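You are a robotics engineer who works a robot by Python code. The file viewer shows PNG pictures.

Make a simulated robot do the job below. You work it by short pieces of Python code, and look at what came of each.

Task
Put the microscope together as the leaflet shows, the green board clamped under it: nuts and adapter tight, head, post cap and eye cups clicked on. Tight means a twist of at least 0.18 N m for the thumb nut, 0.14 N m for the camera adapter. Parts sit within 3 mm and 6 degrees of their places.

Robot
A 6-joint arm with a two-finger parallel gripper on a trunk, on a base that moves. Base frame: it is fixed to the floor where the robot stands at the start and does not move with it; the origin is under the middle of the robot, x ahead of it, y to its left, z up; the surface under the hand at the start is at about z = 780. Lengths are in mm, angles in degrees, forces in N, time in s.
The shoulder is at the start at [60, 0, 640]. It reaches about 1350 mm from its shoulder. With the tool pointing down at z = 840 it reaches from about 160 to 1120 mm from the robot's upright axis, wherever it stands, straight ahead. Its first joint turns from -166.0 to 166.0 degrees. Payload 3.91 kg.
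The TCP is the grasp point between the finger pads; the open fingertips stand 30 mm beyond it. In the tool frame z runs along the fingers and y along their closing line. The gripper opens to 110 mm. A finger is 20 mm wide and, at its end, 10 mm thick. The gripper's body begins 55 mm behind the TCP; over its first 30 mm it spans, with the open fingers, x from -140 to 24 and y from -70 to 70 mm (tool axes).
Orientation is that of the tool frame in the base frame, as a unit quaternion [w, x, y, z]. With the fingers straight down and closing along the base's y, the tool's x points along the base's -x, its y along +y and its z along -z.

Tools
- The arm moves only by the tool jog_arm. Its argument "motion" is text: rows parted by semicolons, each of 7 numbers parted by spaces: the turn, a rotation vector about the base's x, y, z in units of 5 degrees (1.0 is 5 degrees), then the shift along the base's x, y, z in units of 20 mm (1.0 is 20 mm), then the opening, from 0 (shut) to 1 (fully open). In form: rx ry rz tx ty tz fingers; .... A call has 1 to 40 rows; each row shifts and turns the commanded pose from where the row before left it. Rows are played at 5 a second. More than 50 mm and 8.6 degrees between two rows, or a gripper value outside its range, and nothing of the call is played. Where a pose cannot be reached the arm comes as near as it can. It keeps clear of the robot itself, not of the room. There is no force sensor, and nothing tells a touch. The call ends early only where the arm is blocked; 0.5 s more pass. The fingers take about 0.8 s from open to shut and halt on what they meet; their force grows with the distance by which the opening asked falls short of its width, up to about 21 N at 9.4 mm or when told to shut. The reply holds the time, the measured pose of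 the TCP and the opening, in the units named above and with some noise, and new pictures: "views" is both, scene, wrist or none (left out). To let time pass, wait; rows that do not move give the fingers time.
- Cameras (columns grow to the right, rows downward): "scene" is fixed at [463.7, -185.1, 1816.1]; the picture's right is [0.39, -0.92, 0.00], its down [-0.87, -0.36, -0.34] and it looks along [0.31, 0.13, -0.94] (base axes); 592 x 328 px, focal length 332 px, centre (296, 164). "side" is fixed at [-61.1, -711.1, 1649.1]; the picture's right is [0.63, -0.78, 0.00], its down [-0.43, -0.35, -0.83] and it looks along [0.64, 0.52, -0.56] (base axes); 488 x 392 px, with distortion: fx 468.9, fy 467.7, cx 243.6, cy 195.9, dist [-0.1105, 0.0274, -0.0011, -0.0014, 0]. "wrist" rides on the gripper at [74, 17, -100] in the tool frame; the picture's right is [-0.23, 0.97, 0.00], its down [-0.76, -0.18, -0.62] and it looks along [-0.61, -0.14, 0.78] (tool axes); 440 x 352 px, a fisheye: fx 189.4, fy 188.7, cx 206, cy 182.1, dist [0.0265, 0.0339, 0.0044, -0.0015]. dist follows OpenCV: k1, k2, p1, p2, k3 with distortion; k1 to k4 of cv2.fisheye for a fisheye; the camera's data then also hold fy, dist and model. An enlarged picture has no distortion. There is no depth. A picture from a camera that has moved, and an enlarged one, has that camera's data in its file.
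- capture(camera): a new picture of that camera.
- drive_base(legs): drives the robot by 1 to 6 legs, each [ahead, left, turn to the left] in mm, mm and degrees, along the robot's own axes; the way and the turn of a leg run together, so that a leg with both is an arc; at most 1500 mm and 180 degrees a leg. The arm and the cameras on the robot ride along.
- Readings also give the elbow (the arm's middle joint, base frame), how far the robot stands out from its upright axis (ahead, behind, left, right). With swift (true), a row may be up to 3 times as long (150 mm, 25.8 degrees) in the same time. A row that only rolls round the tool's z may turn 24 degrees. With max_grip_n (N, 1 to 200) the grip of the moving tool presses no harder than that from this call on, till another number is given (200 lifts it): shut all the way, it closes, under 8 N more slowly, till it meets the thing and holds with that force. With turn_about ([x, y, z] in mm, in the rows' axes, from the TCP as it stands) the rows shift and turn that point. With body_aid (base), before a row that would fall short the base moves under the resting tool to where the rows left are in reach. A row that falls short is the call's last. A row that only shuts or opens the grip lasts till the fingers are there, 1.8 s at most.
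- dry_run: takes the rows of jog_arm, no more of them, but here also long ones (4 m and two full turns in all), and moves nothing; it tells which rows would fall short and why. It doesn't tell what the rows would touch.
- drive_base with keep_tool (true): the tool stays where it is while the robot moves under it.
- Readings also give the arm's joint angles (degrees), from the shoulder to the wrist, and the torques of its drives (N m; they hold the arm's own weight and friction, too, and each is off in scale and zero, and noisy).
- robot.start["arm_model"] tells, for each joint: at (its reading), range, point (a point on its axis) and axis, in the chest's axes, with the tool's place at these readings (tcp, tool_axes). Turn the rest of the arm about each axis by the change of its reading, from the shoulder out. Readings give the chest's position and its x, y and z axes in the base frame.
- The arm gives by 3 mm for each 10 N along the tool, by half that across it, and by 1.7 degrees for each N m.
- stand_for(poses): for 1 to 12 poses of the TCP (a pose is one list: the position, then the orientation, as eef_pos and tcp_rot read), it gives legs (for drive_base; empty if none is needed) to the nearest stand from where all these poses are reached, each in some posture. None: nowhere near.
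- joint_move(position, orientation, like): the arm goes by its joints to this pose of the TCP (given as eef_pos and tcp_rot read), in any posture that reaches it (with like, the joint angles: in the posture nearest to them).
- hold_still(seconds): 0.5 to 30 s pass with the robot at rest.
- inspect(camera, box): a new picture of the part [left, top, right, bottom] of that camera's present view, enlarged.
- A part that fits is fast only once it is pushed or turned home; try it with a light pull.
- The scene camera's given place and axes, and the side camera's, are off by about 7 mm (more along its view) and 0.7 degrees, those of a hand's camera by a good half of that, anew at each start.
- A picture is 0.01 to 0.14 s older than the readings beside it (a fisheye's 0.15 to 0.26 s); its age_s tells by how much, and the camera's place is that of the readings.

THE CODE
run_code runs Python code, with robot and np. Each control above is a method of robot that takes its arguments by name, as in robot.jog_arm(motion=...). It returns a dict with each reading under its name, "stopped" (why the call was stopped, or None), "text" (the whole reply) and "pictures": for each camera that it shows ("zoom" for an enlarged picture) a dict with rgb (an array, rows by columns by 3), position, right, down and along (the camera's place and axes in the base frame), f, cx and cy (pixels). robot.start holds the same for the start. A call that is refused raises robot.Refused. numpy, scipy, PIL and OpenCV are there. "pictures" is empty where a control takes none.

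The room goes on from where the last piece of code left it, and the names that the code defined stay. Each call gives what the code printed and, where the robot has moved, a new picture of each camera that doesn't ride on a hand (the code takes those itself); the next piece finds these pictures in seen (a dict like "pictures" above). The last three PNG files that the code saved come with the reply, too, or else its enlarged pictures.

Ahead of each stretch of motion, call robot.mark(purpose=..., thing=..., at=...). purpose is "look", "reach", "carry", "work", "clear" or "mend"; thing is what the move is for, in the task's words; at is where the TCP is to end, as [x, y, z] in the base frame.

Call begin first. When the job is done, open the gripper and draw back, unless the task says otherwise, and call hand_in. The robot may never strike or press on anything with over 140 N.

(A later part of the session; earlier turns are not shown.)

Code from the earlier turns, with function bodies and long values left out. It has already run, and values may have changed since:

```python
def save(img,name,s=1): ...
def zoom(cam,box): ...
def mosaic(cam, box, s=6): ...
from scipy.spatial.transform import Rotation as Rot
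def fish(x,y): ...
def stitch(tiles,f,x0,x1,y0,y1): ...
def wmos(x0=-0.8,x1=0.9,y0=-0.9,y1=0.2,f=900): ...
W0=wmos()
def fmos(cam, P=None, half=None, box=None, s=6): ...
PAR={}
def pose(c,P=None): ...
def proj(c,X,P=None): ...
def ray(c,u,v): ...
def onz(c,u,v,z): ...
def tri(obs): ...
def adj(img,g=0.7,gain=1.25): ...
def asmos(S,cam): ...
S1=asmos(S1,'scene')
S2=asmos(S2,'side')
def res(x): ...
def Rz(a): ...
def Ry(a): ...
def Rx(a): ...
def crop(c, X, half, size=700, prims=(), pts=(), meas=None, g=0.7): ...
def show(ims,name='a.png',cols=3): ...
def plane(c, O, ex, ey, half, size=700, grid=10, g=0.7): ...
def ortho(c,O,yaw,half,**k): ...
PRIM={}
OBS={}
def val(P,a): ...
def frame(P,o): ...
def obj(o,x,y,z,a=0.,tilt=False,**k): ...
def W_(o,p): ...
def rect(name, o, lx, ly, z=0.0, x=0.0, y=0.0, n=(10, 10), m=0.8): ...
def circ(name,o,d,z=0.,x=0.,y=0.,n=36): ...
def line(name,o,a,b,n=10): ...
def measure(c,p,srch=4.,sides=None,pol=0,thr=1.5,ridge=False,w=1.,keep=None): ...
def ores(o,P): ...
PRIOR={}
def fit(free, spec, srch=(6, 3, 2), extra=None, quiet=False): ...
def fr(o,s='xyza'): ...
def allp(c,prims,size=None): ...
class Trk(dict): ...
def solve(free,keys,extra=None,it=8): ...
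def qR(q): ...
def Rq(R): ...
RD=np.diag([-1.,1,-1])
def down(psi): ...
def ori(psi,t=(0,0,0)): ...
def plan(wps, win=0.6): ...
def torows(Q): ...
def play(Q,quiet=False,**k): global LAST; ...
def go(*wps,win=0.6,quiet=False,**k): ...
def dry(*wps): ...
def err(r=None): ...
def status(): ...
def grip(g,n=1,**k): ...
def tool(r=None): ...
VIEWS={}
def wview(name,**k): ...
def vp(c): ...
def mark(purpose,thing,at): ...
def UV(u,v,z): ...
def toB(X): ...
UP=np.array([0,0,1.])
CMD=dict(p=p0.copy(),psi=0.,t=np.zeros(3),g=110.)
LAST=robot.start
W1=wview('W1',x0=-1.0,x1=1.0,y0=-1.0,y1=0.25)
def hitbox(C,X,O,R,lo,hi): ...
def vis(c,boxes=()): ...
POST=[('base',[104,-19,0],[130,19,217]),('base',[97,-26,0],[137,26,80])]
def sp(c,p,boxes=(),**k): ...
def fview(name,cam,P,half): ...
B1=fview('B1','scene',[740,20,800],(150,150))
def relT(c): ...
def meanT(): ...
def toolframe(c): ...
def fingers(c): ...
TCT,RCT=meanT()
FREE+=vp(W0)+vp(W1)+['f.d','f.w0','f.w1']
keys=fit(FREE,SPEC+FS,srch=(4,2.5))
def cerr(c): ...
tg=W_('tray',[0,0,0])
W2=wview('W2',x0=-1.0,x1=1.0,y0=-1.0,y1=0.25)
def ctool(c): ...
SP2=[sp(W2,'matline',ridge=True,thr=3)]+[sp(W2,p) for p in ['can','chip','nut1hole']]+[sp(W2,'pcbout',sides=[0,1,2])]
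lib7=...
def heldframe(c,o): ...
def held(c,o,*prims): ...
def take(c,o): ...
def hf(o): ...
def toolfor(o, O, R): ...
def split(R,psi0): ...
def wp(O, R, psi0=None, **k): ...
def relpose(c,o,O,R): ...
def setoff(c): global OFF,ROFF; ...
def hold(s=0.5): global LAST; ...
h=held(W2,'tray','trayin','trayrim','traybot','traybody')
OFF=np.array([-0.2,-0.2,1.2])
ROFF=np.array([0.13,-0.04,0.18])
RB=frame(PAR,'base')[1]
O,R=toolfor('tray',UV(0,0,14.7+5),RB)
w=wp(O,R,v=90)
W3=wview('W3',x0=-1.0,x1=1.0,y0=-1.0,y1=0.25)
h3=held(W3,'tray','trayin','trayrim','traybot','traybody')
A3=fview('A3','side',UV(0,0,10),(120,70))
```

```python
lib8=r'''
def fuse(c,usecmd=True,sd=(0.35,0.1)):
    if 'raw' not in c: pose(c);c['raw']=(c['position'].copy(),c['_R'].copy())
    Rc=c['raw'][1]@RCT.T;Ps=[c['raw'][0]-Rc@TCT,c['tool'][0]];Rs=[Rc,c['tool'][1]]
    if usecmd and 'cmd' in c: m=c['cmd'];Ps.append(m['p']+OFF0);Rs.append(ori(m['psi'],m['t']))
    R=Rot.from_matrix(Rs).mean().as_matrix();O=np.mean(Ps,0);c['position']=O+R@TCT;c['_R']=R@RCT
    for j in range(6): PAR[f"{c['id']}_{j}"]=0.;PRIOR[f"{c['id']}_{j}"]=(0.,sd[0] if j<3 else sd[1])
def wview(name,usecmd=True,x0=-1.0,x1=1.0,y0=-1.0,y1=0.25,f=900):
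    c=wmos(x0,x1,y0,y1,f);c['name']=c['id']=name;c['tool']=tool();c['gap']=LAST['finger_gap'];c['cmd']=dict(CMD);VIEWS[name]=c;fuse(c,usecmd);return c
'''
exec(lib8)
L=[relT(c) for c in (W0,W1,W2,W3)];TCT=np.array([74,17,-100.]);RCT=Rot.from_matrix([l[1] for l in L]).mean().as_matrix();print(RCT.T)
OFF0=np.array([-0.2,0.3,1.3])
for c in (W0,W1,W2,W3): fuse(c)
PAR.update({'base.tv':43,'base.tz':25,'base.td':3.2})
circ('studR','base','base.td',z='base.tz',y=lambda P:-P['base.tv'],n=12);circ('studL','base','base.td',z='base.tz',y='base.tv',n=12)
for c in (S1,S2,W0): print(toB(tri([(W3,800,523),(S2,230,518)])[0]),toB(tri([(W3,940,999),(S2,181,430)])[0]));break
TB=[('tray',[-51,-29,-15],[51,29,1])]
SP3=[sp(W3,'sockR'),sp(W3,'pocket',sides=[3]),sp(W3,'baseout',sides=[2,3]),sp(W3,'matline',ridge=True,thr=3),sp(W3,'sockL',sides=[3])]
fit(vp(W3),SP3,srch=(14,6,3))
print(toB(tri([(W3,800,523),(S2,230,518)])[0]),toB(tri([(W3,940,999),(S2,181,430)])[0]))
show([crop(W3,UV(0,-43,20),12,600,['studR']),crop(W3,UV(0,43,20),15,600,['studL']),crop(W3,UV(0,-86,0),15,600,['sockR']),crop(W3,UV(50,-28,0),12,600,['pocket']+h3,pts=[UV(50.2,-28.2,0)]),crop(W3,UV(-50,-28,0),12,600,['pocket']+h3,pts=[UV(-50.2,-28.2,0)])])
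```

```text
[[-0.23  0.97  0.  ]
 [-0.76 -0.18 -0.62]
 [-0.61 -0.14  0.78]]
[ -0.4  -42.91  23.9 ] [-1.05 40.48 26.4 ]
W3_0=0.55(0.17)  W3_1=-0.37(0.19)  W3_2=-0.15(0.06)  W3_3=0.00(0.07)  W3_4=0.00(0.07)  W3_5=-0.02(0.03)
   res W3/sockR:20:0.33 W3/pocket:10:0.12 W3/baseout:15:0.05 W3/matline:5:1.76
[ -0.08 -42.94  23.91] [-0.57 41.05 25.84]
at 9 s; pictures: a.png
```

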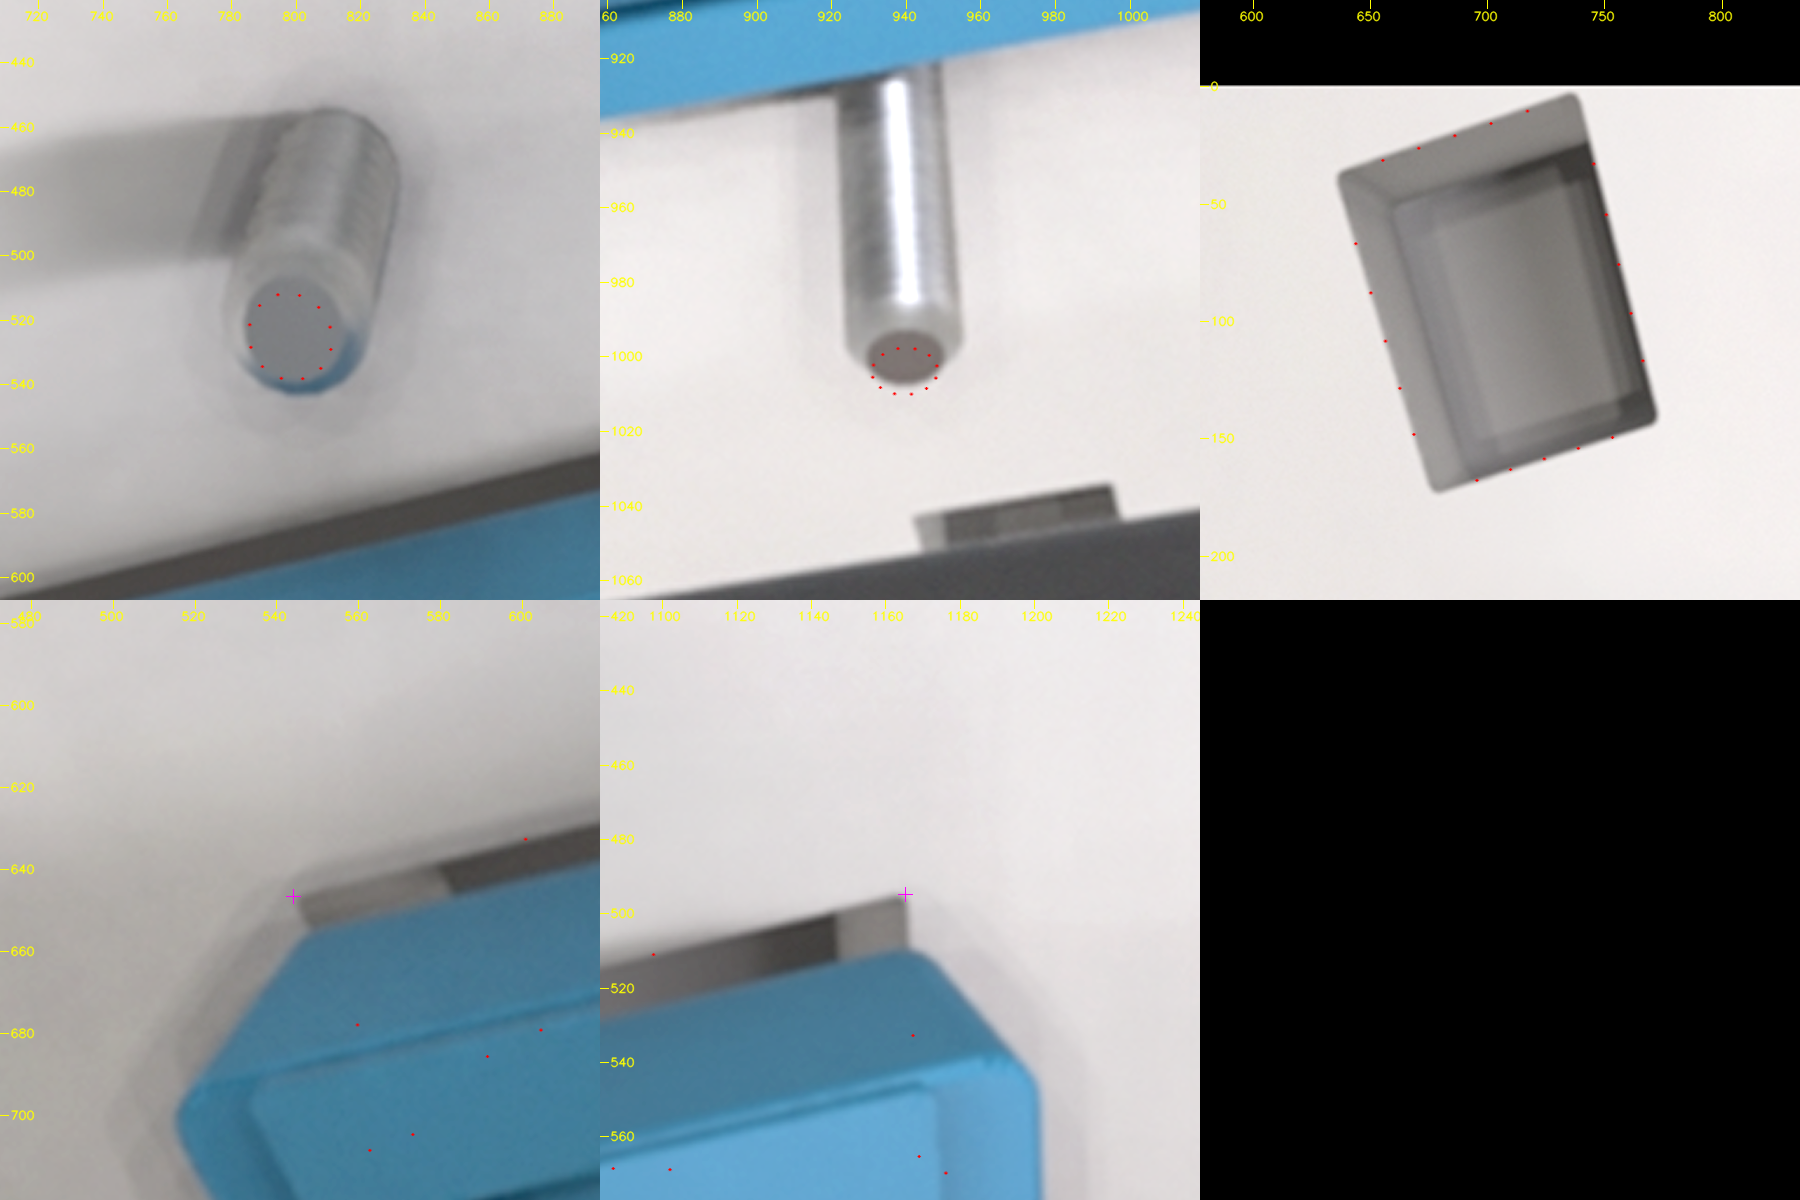

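```python
PAR.update({'base.tz':24.3,'base.td':3.6})
rect('pockends','base','base.pl',3.0,y=-26.7,n=(2,3),m=.5)
SP3=[sp(W3,'sockR'),sp(W3,'pocket',sides=[3]),sp(W3,'baseout',sides=[2,3]),(W3,'sockL',dict(sides=[3])),(W3,'studR',dict(thr=.5)),(W3,'studL',dict(thr=.5)),(W3,'pockends',dict(sides=[0,2],w=.5))]
SP3+=[sp(S2,'baseout',sides=[2,3]),sp(S1,'baseout',sides=[0,1,3]),sp(B1,'baseout',POST,sides=[0,3]),sp(B1,'pocket'),sp(W1,'baseout',sides=[2,3]),sp(A3,'sockR'),sp(A3,'sockL')]
SH=[(W3,h3[0],{}),(W3,h3[2],dict(sides=[3])),(W3,h3[3],dict(sides=[0,2])),(A3,h3[0],dict(sides=[0,1])),(A3,h3[2],dict(sides=[3])),(W2,h[0],{}),(W2,h[2],dict(sides=[3]))]
ST=[sp(W1,'traybody',sides=[0,2]),sp(S2,'traybody',sides=[0,2]),sp(W1,'traybot',sides=[3]),sp(S2,'traybot',sides=[3]),sp(W0,'traybot',sides=[2,3]),sp(W1,'pcbout',sides=[0,1,2]),sp(S2,'pcbout',sides=[0,1])]
GK=set(keys)|{('W2',e[1]) for e in SP2}
GK|={measure(e[0],e[1],srch=3,**e[2]) for e in SP3+ST if e[0] in () or e[0] is W3 or e[0] is S2 or e[0] is S1 or e[0] is B1 or e[0] is A3}
GK|={('W1','traybody'),('W1','traybot'),('W0','traybot'),('W1','pcbout')}
GK-={('W0','W0fPfront'),('W0','W0fMfront')}
FREE=list(dict.fromkeys(FREE+vp(W2)+vp(W3)+'base.l base.w base.ox base.tv base.tz base.td tray.l tray.w tray.bz tray.bot pcb.l pcb.w'.split()))
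sd=solve(FREE,GK)
fit(hf('tray'),SH,srch=(6,3))
for it in range(2):
    GK|={measure(e[0],e[1],srch=3,**e[2]) for e in SP3+ST+SH}
    sd=solve(FREE+hf('tray'),GK)
def rep(sd,ks): print('  '.join(f'{k}={PAR[k]:.2f}({sd[k]:.2f})' for k in sd if any(k.startswith(a) for a in ks)))
rep(sd,['wrist','base','tray','f.','mat','pcb'])
for c in (W1,W2,W3): print(c['name'],cerr(c),np.array([PAR[k] for k in vp(c)]))
RB=frame(PAR,'base')[1]
print('tray rel. pocket',relpose(W3,'tray',UV(0,0,0),RB))
print(' '.join(f"{k[0]}/{k[1]}:{np.median(np.abs(ores(OBS[k],PAR))):.2f}" for k in sorted(GK) if k in OBS and np.median(np.abs(ores(OBS[k],PAR)))>0.35))
```

```text
trayH.x=-0.24(0.03)  trayH.y=-0.27(0.03)  trayH.z=-21.77(0.05)  trayH.a=-89.93(0.06)  trayH.p=0.26(0.12)  trayH.r=-0.20(0.09)
   res W3/W3:trayin:36:0.13 W3/W3:traybot:10:0.27 W3/W3:traybody:16:0.36 A3/W3:trayin:20:0.69 A3/W3:traybot:10:0.28 W2/W2:trayin:39:0.15 W2/W2:traybot:10:0.19
wrist0=1.68(0.18)  wrist1=0.89(0.18)  wrist2=0.21(0.82)  wrist3=0.12(0.05)  wrist4=0.39(0.06)  wrist5=0.14(0.03)  mat.x=798.04(0.50)  mat.y=-81.61(0.35)  mat.z=786.44(0.80)  mat.a=-30.50(0.07)  mat.l=361.69(0.39)  mat.w=587.27(0.64)  base.x=807.82(0.43)  base.y=125.70(0.35)  base.z=806.43(0.78)  base.a=-30.52(0.07)  base.pl=100.49(0.16)  base.pw=56.62(0.15)  base.sv=86.09(0.11)  base.ss=12.46(0.03)  base.ptz=219.58(0.27)  base.ptx=117.34(0.23)  base.pa=23.65(0.15)  base.pb=36.24(0.20)  tray.x=700.20(0.42)  tray.y=0.69(0.28)  tray.z=801.14(0.79)  tray.a=-44.22(0.09)  tray.il=81.21(0.11)  tray.iw=45.28(0.08)  pcb.x=664.94(0.44)  pcb.y=-56.65(0.28)  pcb.z=794.72(0.78)  pcb.a=-30.51(0.07)  pcb.cz=1.45(0.11)  pcb.cl=26.01(0.05)  pcb.cw=17.43(0.04)  pcb.ks=14.05(0.04)  pcb.kz=0.64(0.17)  f.d=0.34(0.31)  f.w0=19.19(0.13)  f.w1=19.25(0.14)  base.l=220.13(0.26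)  base.w=200.29(0.25)  base.ox=35.05(0.08)  base.tv=43.05(0.09)  base.tz=23.95(0.12)  base.td=3.88(0.05)  tray.l=99.96(0.16)  tray.w=56.07(0.17)  tray.bz=-1.02(0.17)  tray.bot=-14.91(0.18)  pcb.l=80.09(0.09)  pcb.w=44.06(0.07)  trayH.x=-0.23(0.41)  trayH.y=-0.27(0.12)  trayH.z=-21.81(0.74)  trayH.a=-89.95(0.08)  trayH.p=0.21(0.14)  trayH.r=-0.14(0.14)
W1 (array([0.58, 0.2 , 1.13]), array([ 0.  , -0.03,  0.18])) [ 0.5   0.25 -0.14 -0.04  0.04  0.04]
W2 (array([-0.37,  0.47,  1.58]), array([ 0.09, -0.04,  0.09])) [-0.24 -0.13  0.03  0.02 -0.01 -0.  ]
W3 (array([-0.18,  0.77,  1.3 ]), array([-0.06,  0.15, -0.21])) [ 0.14 -0.14  0.02 -0.02  0.03 -0.03]
tray rel. pocket (array([-0.18,  0.  , 19.56]), array([-0.23,  0.37, -0.25]))
S2/chip:0.48 W0/nut1hole:0.48 W0/trayin:0.42
at 9 s; pictures: none, as the robot has not moved
```

```python
setoff(W3)
go(wp(*toolfor('tray',UV(0,0,14.9+1.2),RB),v=15),win=0.2)
W4=wview('W4');h4=held(W4,'tray','trayin','trayrim','traybot','traybody')
def basespec(c): return [sp(c,'sockR'),sp(c,'baseout',POST,sides=[2,3]),sp(c,'studR',thr=.5),sp(c,'studL',thr=.5)]
fit(vp(W4),basespec(W4)+[(W4,'sockL',dict(sides=[3]))],srch=(10,5,3))
print(cerr(W4),relpose(W4,'tray',UV(0,0,0),RB))
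show([crop(W4,UV(50,-28,0),12,600,['pocket']+h4,pts=[UV(50.2,-28.2,0)]),crop(W4,UV(-50,-28,0),12,600,['pocket']+h4,pts=[UV(-50.2,-28.2,0)]),crop(W4,UV(0,-43,20),12,600,['studR'])])
```

```text
t=10.4 pos=[808.4, 125.7, 843.2] psi=59.6 err=[0.6  0.44 0.17] rot=[ 0.05  0.2  -0.15] gap=99.4 tq=[-1.19, -43.38, -1.21, -17.6, 0.29, -0.06, 0.02] j=[-9.5, 17.4, 0.0, 92.0, 0.1, 70.2, -50.2]
W4_0=0.13(0.10)  W4_1=-0.28(0.09)  W4_2=0.75(0.05)  W4_3=0.03(0.04)  W4_4=0.05(0.04)  W4_5=0.05(0.02)
   res W4/sockR:19:0.08 W4/baseout:14:0.15 W4/studR:12:0.18 W4/studL:5:0.06 W4/sockL:5:0.03
(array([0.05, 0.34, 1.74]), array([0.08, 0.17, 0.04])) (array([ 0.39, -0.21, 16.54]), array([0.11, 0.09, 0.25]))
at 10 s; pictures: scene, side, a.png
```

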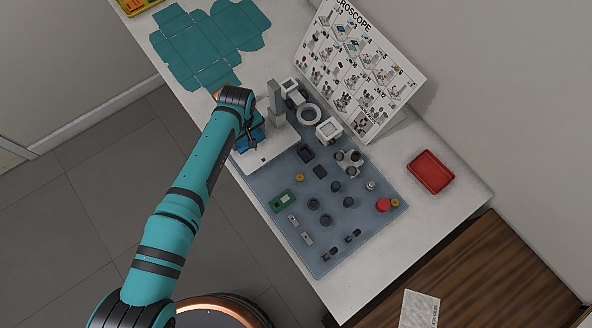

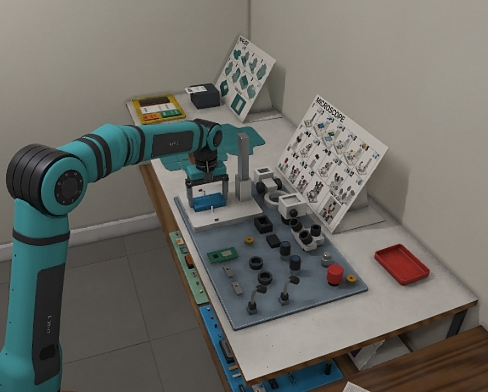

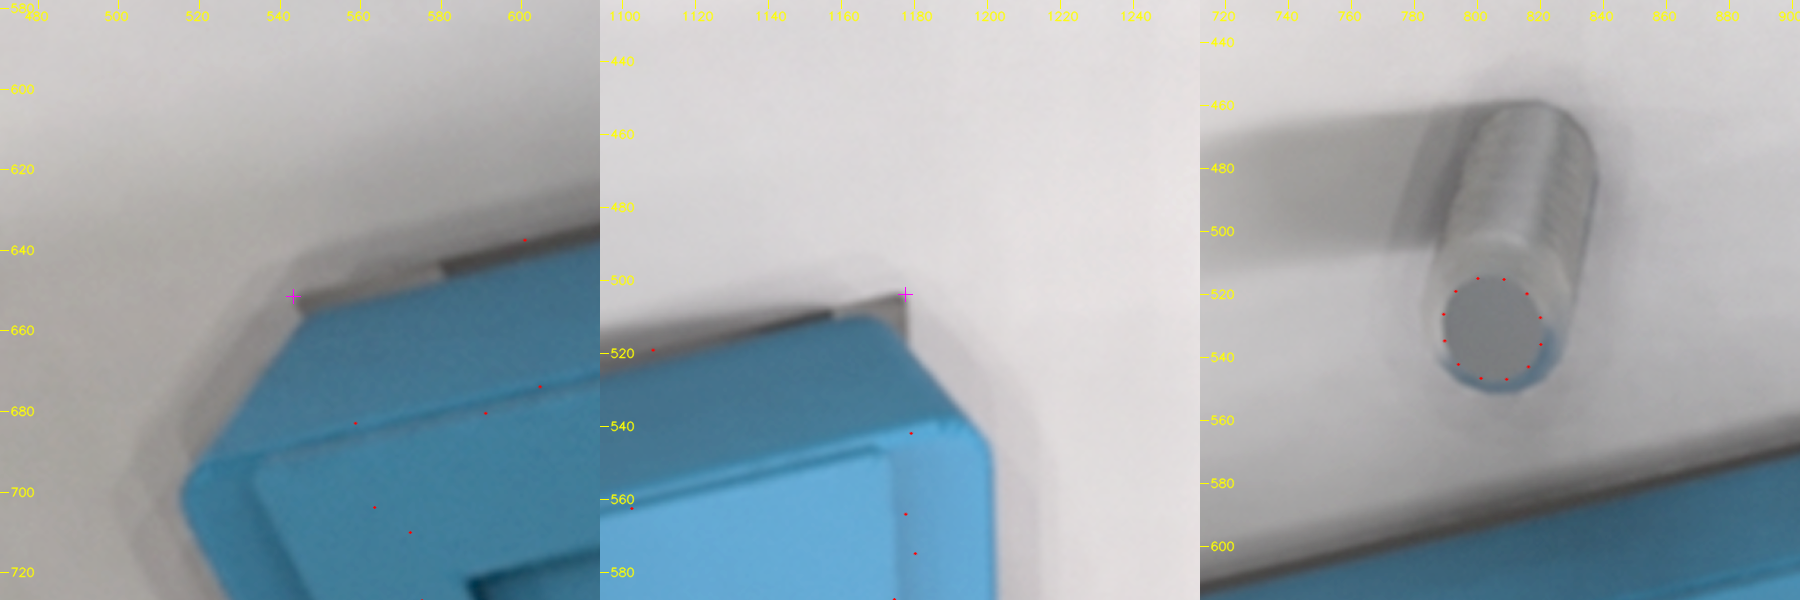

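```python
p1=CMD['p']+RB@[-0.35,0.18,0]
go(dict(p=p1-0.6*UP,psi=CMD['psi']-0.17,T=0.4),dict(p=p1-4.8*UP,v=8),win=0.2)
W5=wview('W5');h5=held(W5,'tray','trayin','trayrim','traybot','traybody')
fit(vp(W5),basespec(W5)+[(W5,'sockL',dict(sides=[3]))],srch=(12,5,3))
print(cerr(W5),relpose(W5,'tray',UV(0,0,0),RB))
A5=fview('A5','side',UV(0,0,10),(120,70))
show([crop(W5,UV(0,0,0),65,900,['pocket']+h5[:1]),crop(A5,UV(0,0,0),65,900,['pocket']+h5[:1])])
```

```text
t=11.9 pos=[809.3, 126.0, 839.2] psi=59.5 err=[1.72 0.41 0.97] rot=[0.05 0.2  0.02] gap=99.4 tq=[-1.63, -44.39, -1.08, -17.58, 0.38, -0.01, -0.12] j=[-9.6, 17.6, 0.0, 92.3, 0.0, 69.7, -50.0]
W5_0=-0.10(0.17)  W5_1=-0.11(0.16)  W5_2=-0.38(0.07)  W5_3=-0.04(0.07)  W5_4=-0.05(0.07)  W5_5=-0.09(0.03)
   res W5/sockR:17:0.32 W5/baseout:13:0.21 W5/studR:10:1.38
(array([0.66, 0.26, 1.09]), array([-0.01,  0.1 ,  0.01])) (array([ 0.64,  0.19, 11.09]), array([ 0.07, -0.02,  0.05]))
at 12 s; pictures: scene, side, a.png
```

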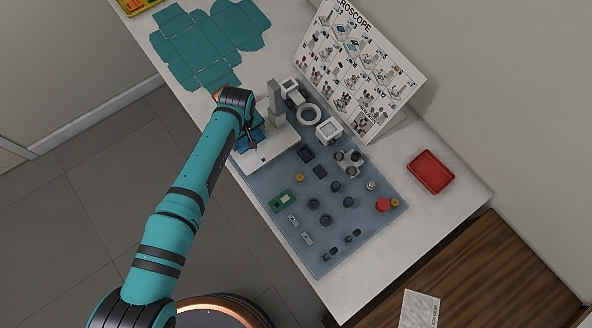

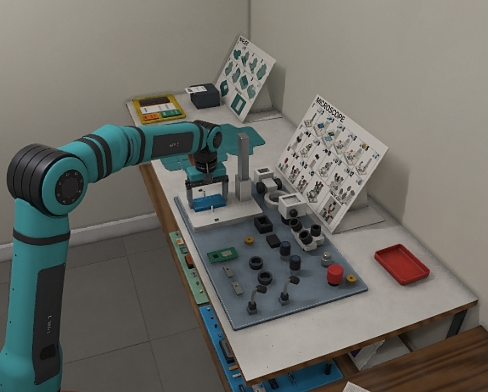

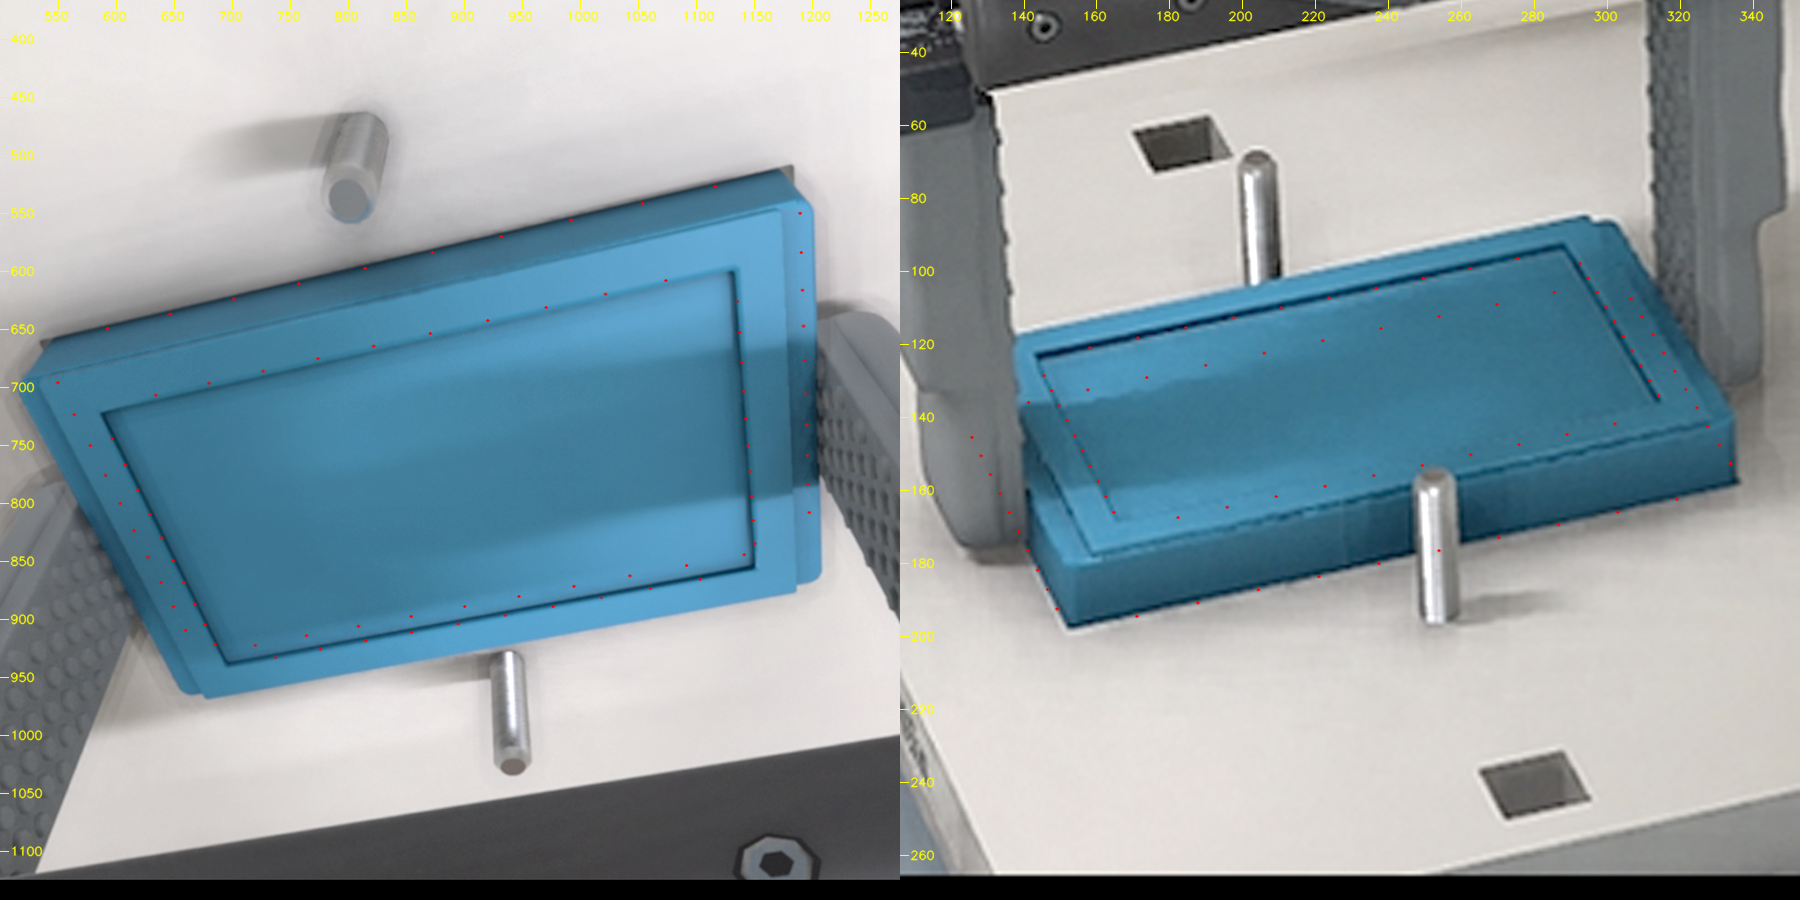

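```python
go(dict(p=CMD['p']-2.3*UP+RB@[-0.2,0,0],v=8),win=0.2,quiet=True)
mark('clear','blue tray',CMD['p']+40*UP)
grip(106,2)
W6=wview('W6')
fit(vp(W6),basespec(W6)+[(W6,'sockL',dict(sides=[3]))],srch=(14,8,5,3));print(cerr(W6))
def clone(o,new,*prims):
    for p in prims:
        def f(P,p=p):
            X,T=PRIM[p](P);O,R=frame(P,o);O2,R2=frame(P,new);M=R@R2.T;return O2+(X-O)@M,T@M
        f.side=PRIM[p].side;PRIM[new+':'+p]=f
    return [new+':'+p for p in prims]
obj('T2',*UV(0,0,0.9),PAR['base.a'],tilt=True);t2=clone('tray','T2','trayin','trayrim')
A6=fview('A6','side',UV(0,0,10),(120,70))
show([crop(W6,UV(0,0,0),65,900,['pocket']+t2),crop(A6,UV(0,0,0),65,900,['pocket']+t2)])
```

```text
t=13.4 pos=[808.0, 126.1, 838.0] psi=59.5 err=[0.59 0.41 2.07] rot=[0.2  0.15 0.12] gap=106.3 tq=[-0.7, -40.6, -1.07, -15.66, 0.17, -0.19, -0.14] j=[-9.5, 17.6, 0.0, 92.5, 0.3, 69.4, -50.2]
W6_0=-0.54(0.17)  W6_1=0.23(0.15)  W6_2=-1.01(0.07)  W6_3=-0.09(0.06)  W6_4=0.05(0.07)  W6_5=-0.04(0.03)
   res W6/sockR:17:0.14 W6/baseout:12:0.32 W6/studR:12:1.57
(array([-0.06,  0.61,  0.86]), array([0.09, 0.14, 0.07]))
at 13 s; pictures: scene, side, a.png
```

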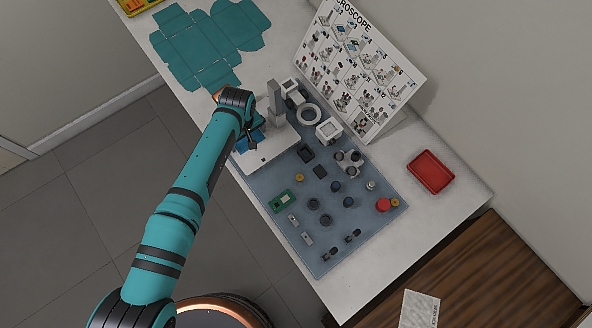

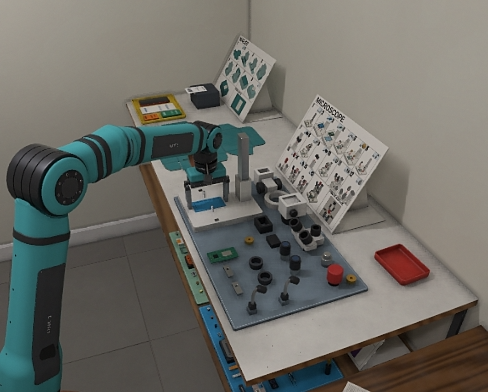

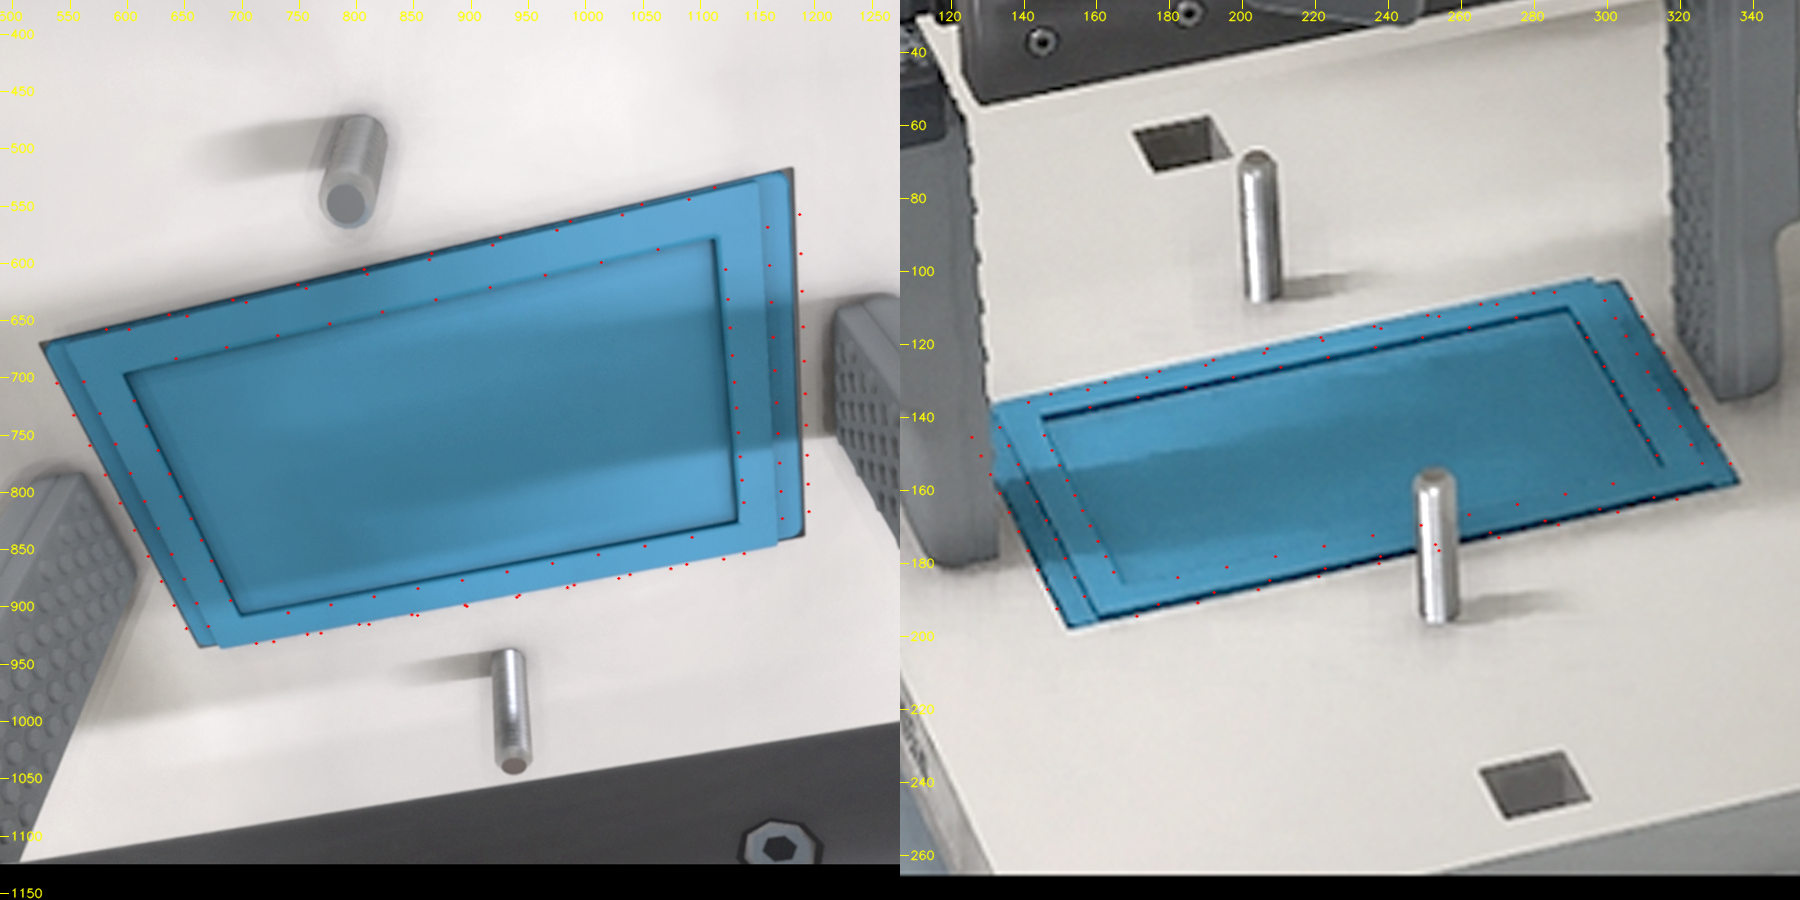

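```python
fuse(W6)
SP6=[sp(W6,'sockR'),sp(W6,'baseout',POST,sides=[2,3]),sp(W6,'studL',thr=.5),sp(W6,'pocket',sides=[0,2,3],pol=-1)]
fit(vp(W6),SP6,srch=(10,6,3));print(cerr(W6))
ST2=[sp(W6,t2[0]),sp(A6,t2[0],sides=[0,1,2]),sp(W6,t2[1],sides=[1]),sp(A6,t2[1],sides=[1])]
fit(fr('T2','xyzapr'),ST2,srch=(5,3));print(toB(W_('T2',[0,0,0])),PAR['T2.a']-PAR['base.a'])
SP6.append(sp(W6,'studR',thr=.5,pol=0));fit(vp(W6),SP6,srch=(2,))
show([crop(W6,UV(0,0,0),65,900,['pocket','studR','studL']+t2),crop(W6,UV(0,-75,0),40,900,['sockR','studR','baseout'],meas=1)])
```

```text
W6_0=-0.20(0.20)  W6_1=-0.24(0.17)  W6_2=-0.34(0.10)  W6_3=0.02(0.07)  W6_4=0.02(0.07)  W6_5=0.05(0.04)
   res W6/sockR:7:0.19 W6/baseout:12:0.09 W6/pocket:12:0.36
(array([0.23, 0.41, 1.65]), array([0.2 , 0.12, 0.15]))
T2.x=807.40(0.21)  T2.y=125.22(0.08)  T2.z=808.57(0.30)  T2.a=-30.66(0.13)  T2.p=-0.39(0.18)  T2.r=-0.65(0.26)
   res W6/T2:trayin:27:0.23 A6/T2:trayin:30:0.10 W6/T2:trayrim:10:0.22 A6/T2:trayrim:10:0.21
[-0.13 -0.63  2.14] -0.13740213675464474
W6_0=-0.19(0.16)  W6_1=-0.18(0.13)  W6_2=-0.32(0.08)  W6_3=-0.00(0.06)  W6_4=0.03(0.06)  W6_5=0.05(0.04)
   res W6/sockR:7:0.28 W6/baseout:12:0.08 W6/pocket:10:0.35 W6/studR:5:0.96
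at 13 s; pictures: a.png
```

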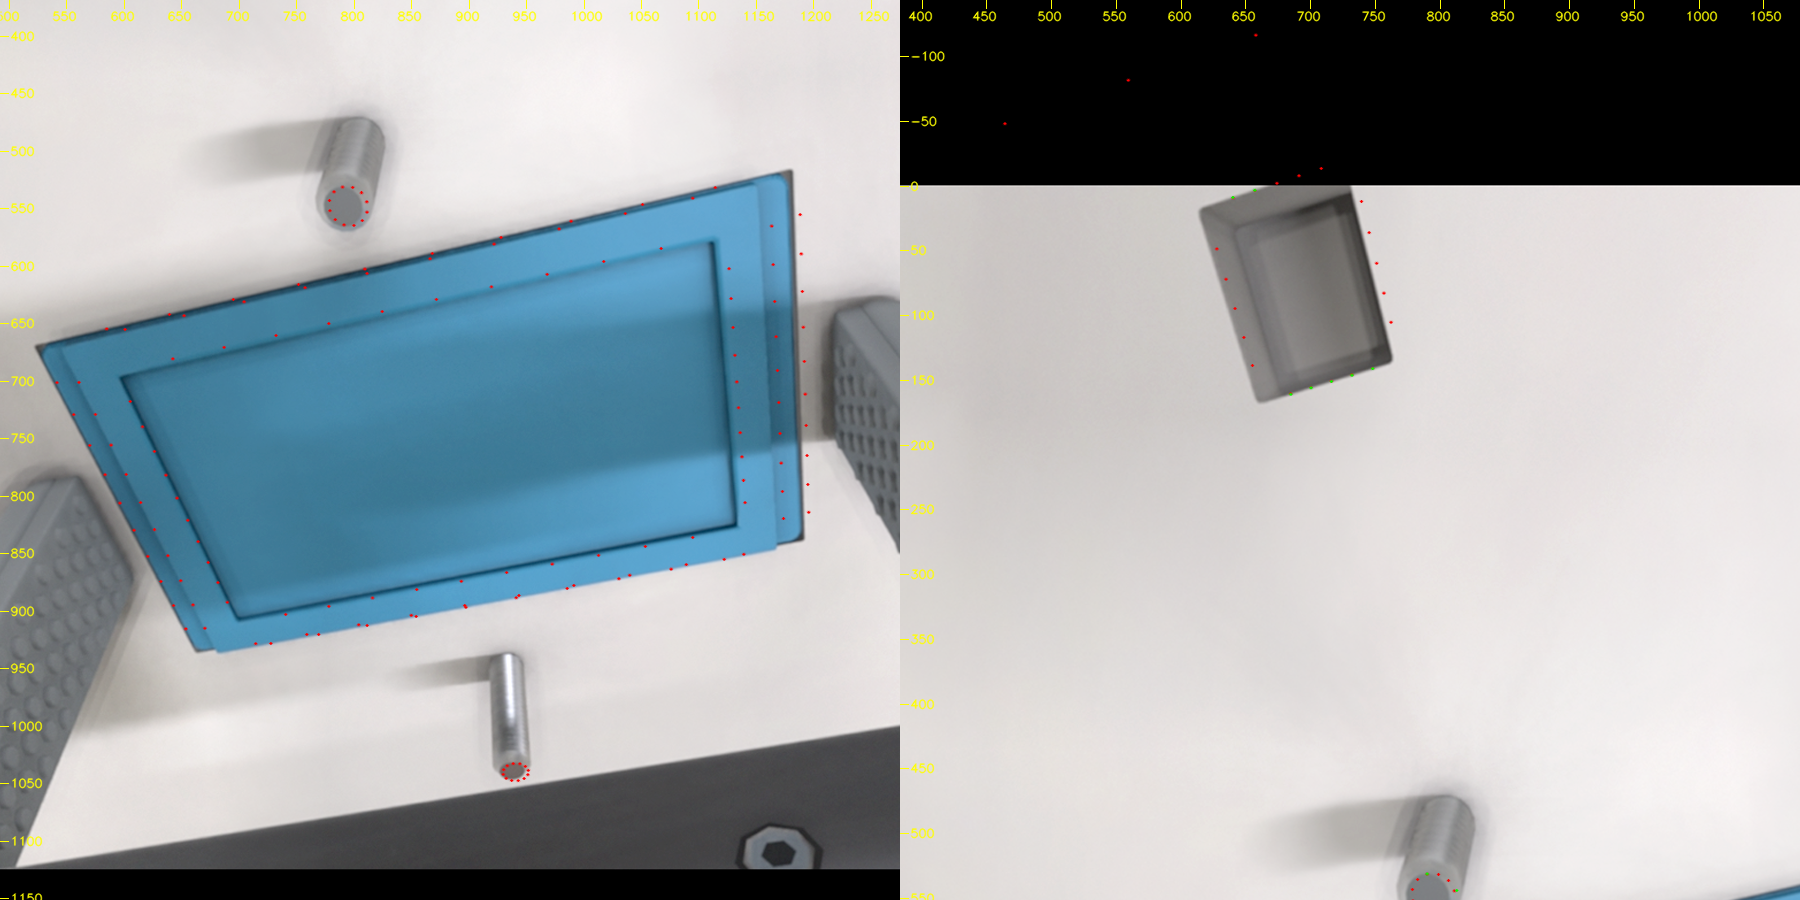

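```python
def basespec(c,boxes=()):
    B=list(POST)+list(boxes)
    return [sp(c,'sockR',B,pol=1,thr=4),sp(c,'sockL',B,pol=1,thr=4),sp(c,'baseout',B,pol=-1,thr=2),sp(c,'pocket',B,pol=1,thr=4)]
fuse(W6)
SP6=basespec(W6,[('T2',[-46,-28,-2],[46,28,0.1])])
fit(vp(W6),SP6,srch=(10,6,3));print(cerr(W6))
fit(fr('T2','xyzapr'),ST2,srch=(8,5,3));print(toB(W_('T2',[0,0,0])),PAR['T2.a']-PAR['base.a'])
show([crop(W6,UV(0,0,0),100,1300,['pocket','studR','studL','sockR','baseout']+t2,meas=1)])
```

```text
W6_0=-0.81(0.13)  W6_1=0.02(0.15)  W6_2=-0.97(0.07)  W6_3=0.00(0.06)  W6_4=-0.09(0.05)  W6_5=-0.07(0.03)
   res W6/sockR:17:0.20 W6/baseout:13:0.42 W6/pocket:10:0.14
(array([-0.07,  0.53,  1.1 ]), array([0.19, 0.01, 0.03]))
T2.x=808.60(0.04)  T2.y=125.76(0.06)  T2.z=805.98(0.09)  T2.a=-30.36(0.10)  T2.p=-0.32(0.17)  T2.r=0.44(0.15)
   res W6/T2:trayin:40:0.22 A6/T2:trayin:30:0.49 W6/T2:trayrim:10:0.59 A6/T2:trayrim:10:2.18
[ 0.64  0.44 -0.45] 0.15674097516788166
at 13 s; pictures: a.png
```

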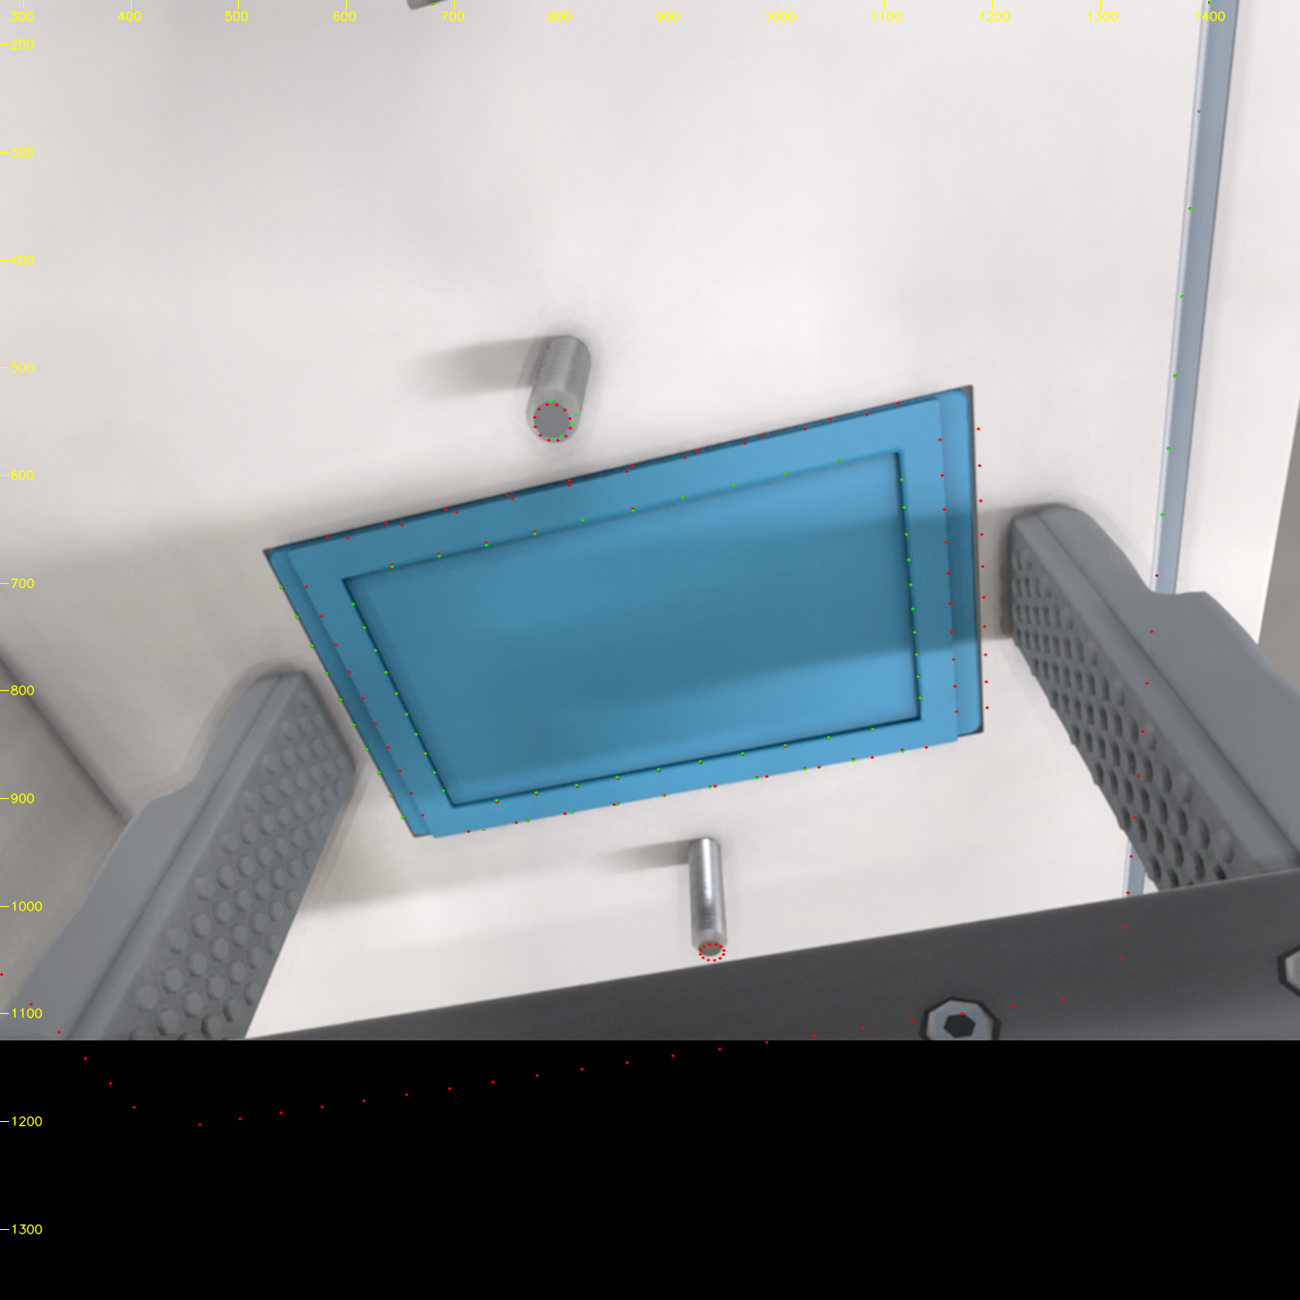

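```python
def basespec(c,boxes=(),pocket=(0,2),out=(3,)):
    B=list(POST)+list(boxes)
    return [sp(c,'sockR',B,pol=1,thr=4),sp(c,'sockL',B,pol=1,thr=4),sp(c,'baseout',B,pol=-1,thr=2,sides=list(out)),sp(c,'pocket',B,pol=1,thr=4,sides=list(pocket))]
fuse(W6)
SP6=basespec(W6,pocket=(0,2,3))
fit(vp(W6),SP6,srch=(10,6,3));print(cerr(W6))
SP6+=[(W6,'studL',dict(pol=1)),(W6,'studR',dict(pol=1,thr=.7))]
k6=fit(vp(W6),SP6,srch=(3,2));print(cerr(W6))
obj('T2',*UV(0,0,1.0),PAR['base.a'],tilt=True)
k6+=fit(fr('T2','xyzapr'),ST2,srch=(5,3));print(toB(W_('T2',[0,0,0])),PAR['T2.a']-PAR['base.a'])
fuse(W5);fit(vp(W5),basespec(W5,pocket=())+[(W5,'studL',dict(pol=1)),(W5,'studR',dict(pol=1,thr=.7))],srch=(6,3));print(cerr(W5),relpose(W5,'tray',UV(0,0,0),RB))
show([crop(W6,UV(0,0,0),100,1300,['pocket','studR','studL','sockR','baseout']+t2,meas=1)])
```

```text
W6_0=-0.60(0.15)  W6_1=-0.08(0.16)  W6_2=-0.10(0.07)  W6_3=0.09(0.07)  W6_4=0.08(0.06)  W6_5=0.04(0.02)
   res W6/sockR:17:0.08 W6/baseout:4:0.14 W6/pocket:30:0.13
(array([-0.25,  0.7 ,  1.92]), array([0.28, 0.17, 0.15]))
W6_0=-0.59(0.10)  W6_1=-0.11(0.09)  W6_2=-0.08(0.05)  W6_3=0.11(0.04)  W6_4=0.08(0.04)  W6_5=0.04(0.02)
   res W6/sockR:17:0.09 W6/baseout:4:0.14 W6/pocket:30:0.14 W6/studL:12:0.31 W6/studR:12:0.02
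(array([-0.25,  0.69,  1.95]), array([0.29, 0.18, 0.15]))
T2.x=808.33(0.04)  T2.y=125.91(0.06)  T2.z=806.96(0.09)  T2.a=-30.25(0.11)  T2.p=0.12(0.17)  T2.r=0.67(0.14)
   res W6/T2:trayin:40:0.38 A6/T2:trayin:30:0.41 W6/T2:trayrim:10:0.14 A6/T2:trayrim:10:0.54
[0.33 0.43 0.53] 0.2657922728694473
W5_0=-0.06(0.13)  W5_1=-0.01(0.11)  W5_2=0.83(0.08)  W5_3=0.00(0.04)  W5_4=0.03(0.06)  W5_5=-0.01(0.02)
   res W5/sockR:17:0.09 W5/baseout:4:0.10 W5/studL:12:0.26 W5/studR:12:0.18
(array([0.5 , 0.51, 2.27]), array([0.03, 0.17, 0.1 ])) (array([ 0.34,  0.32, 12.27]), array([0.06, 0.06, 0.13]))
at 13 s; pictures: a.png
```

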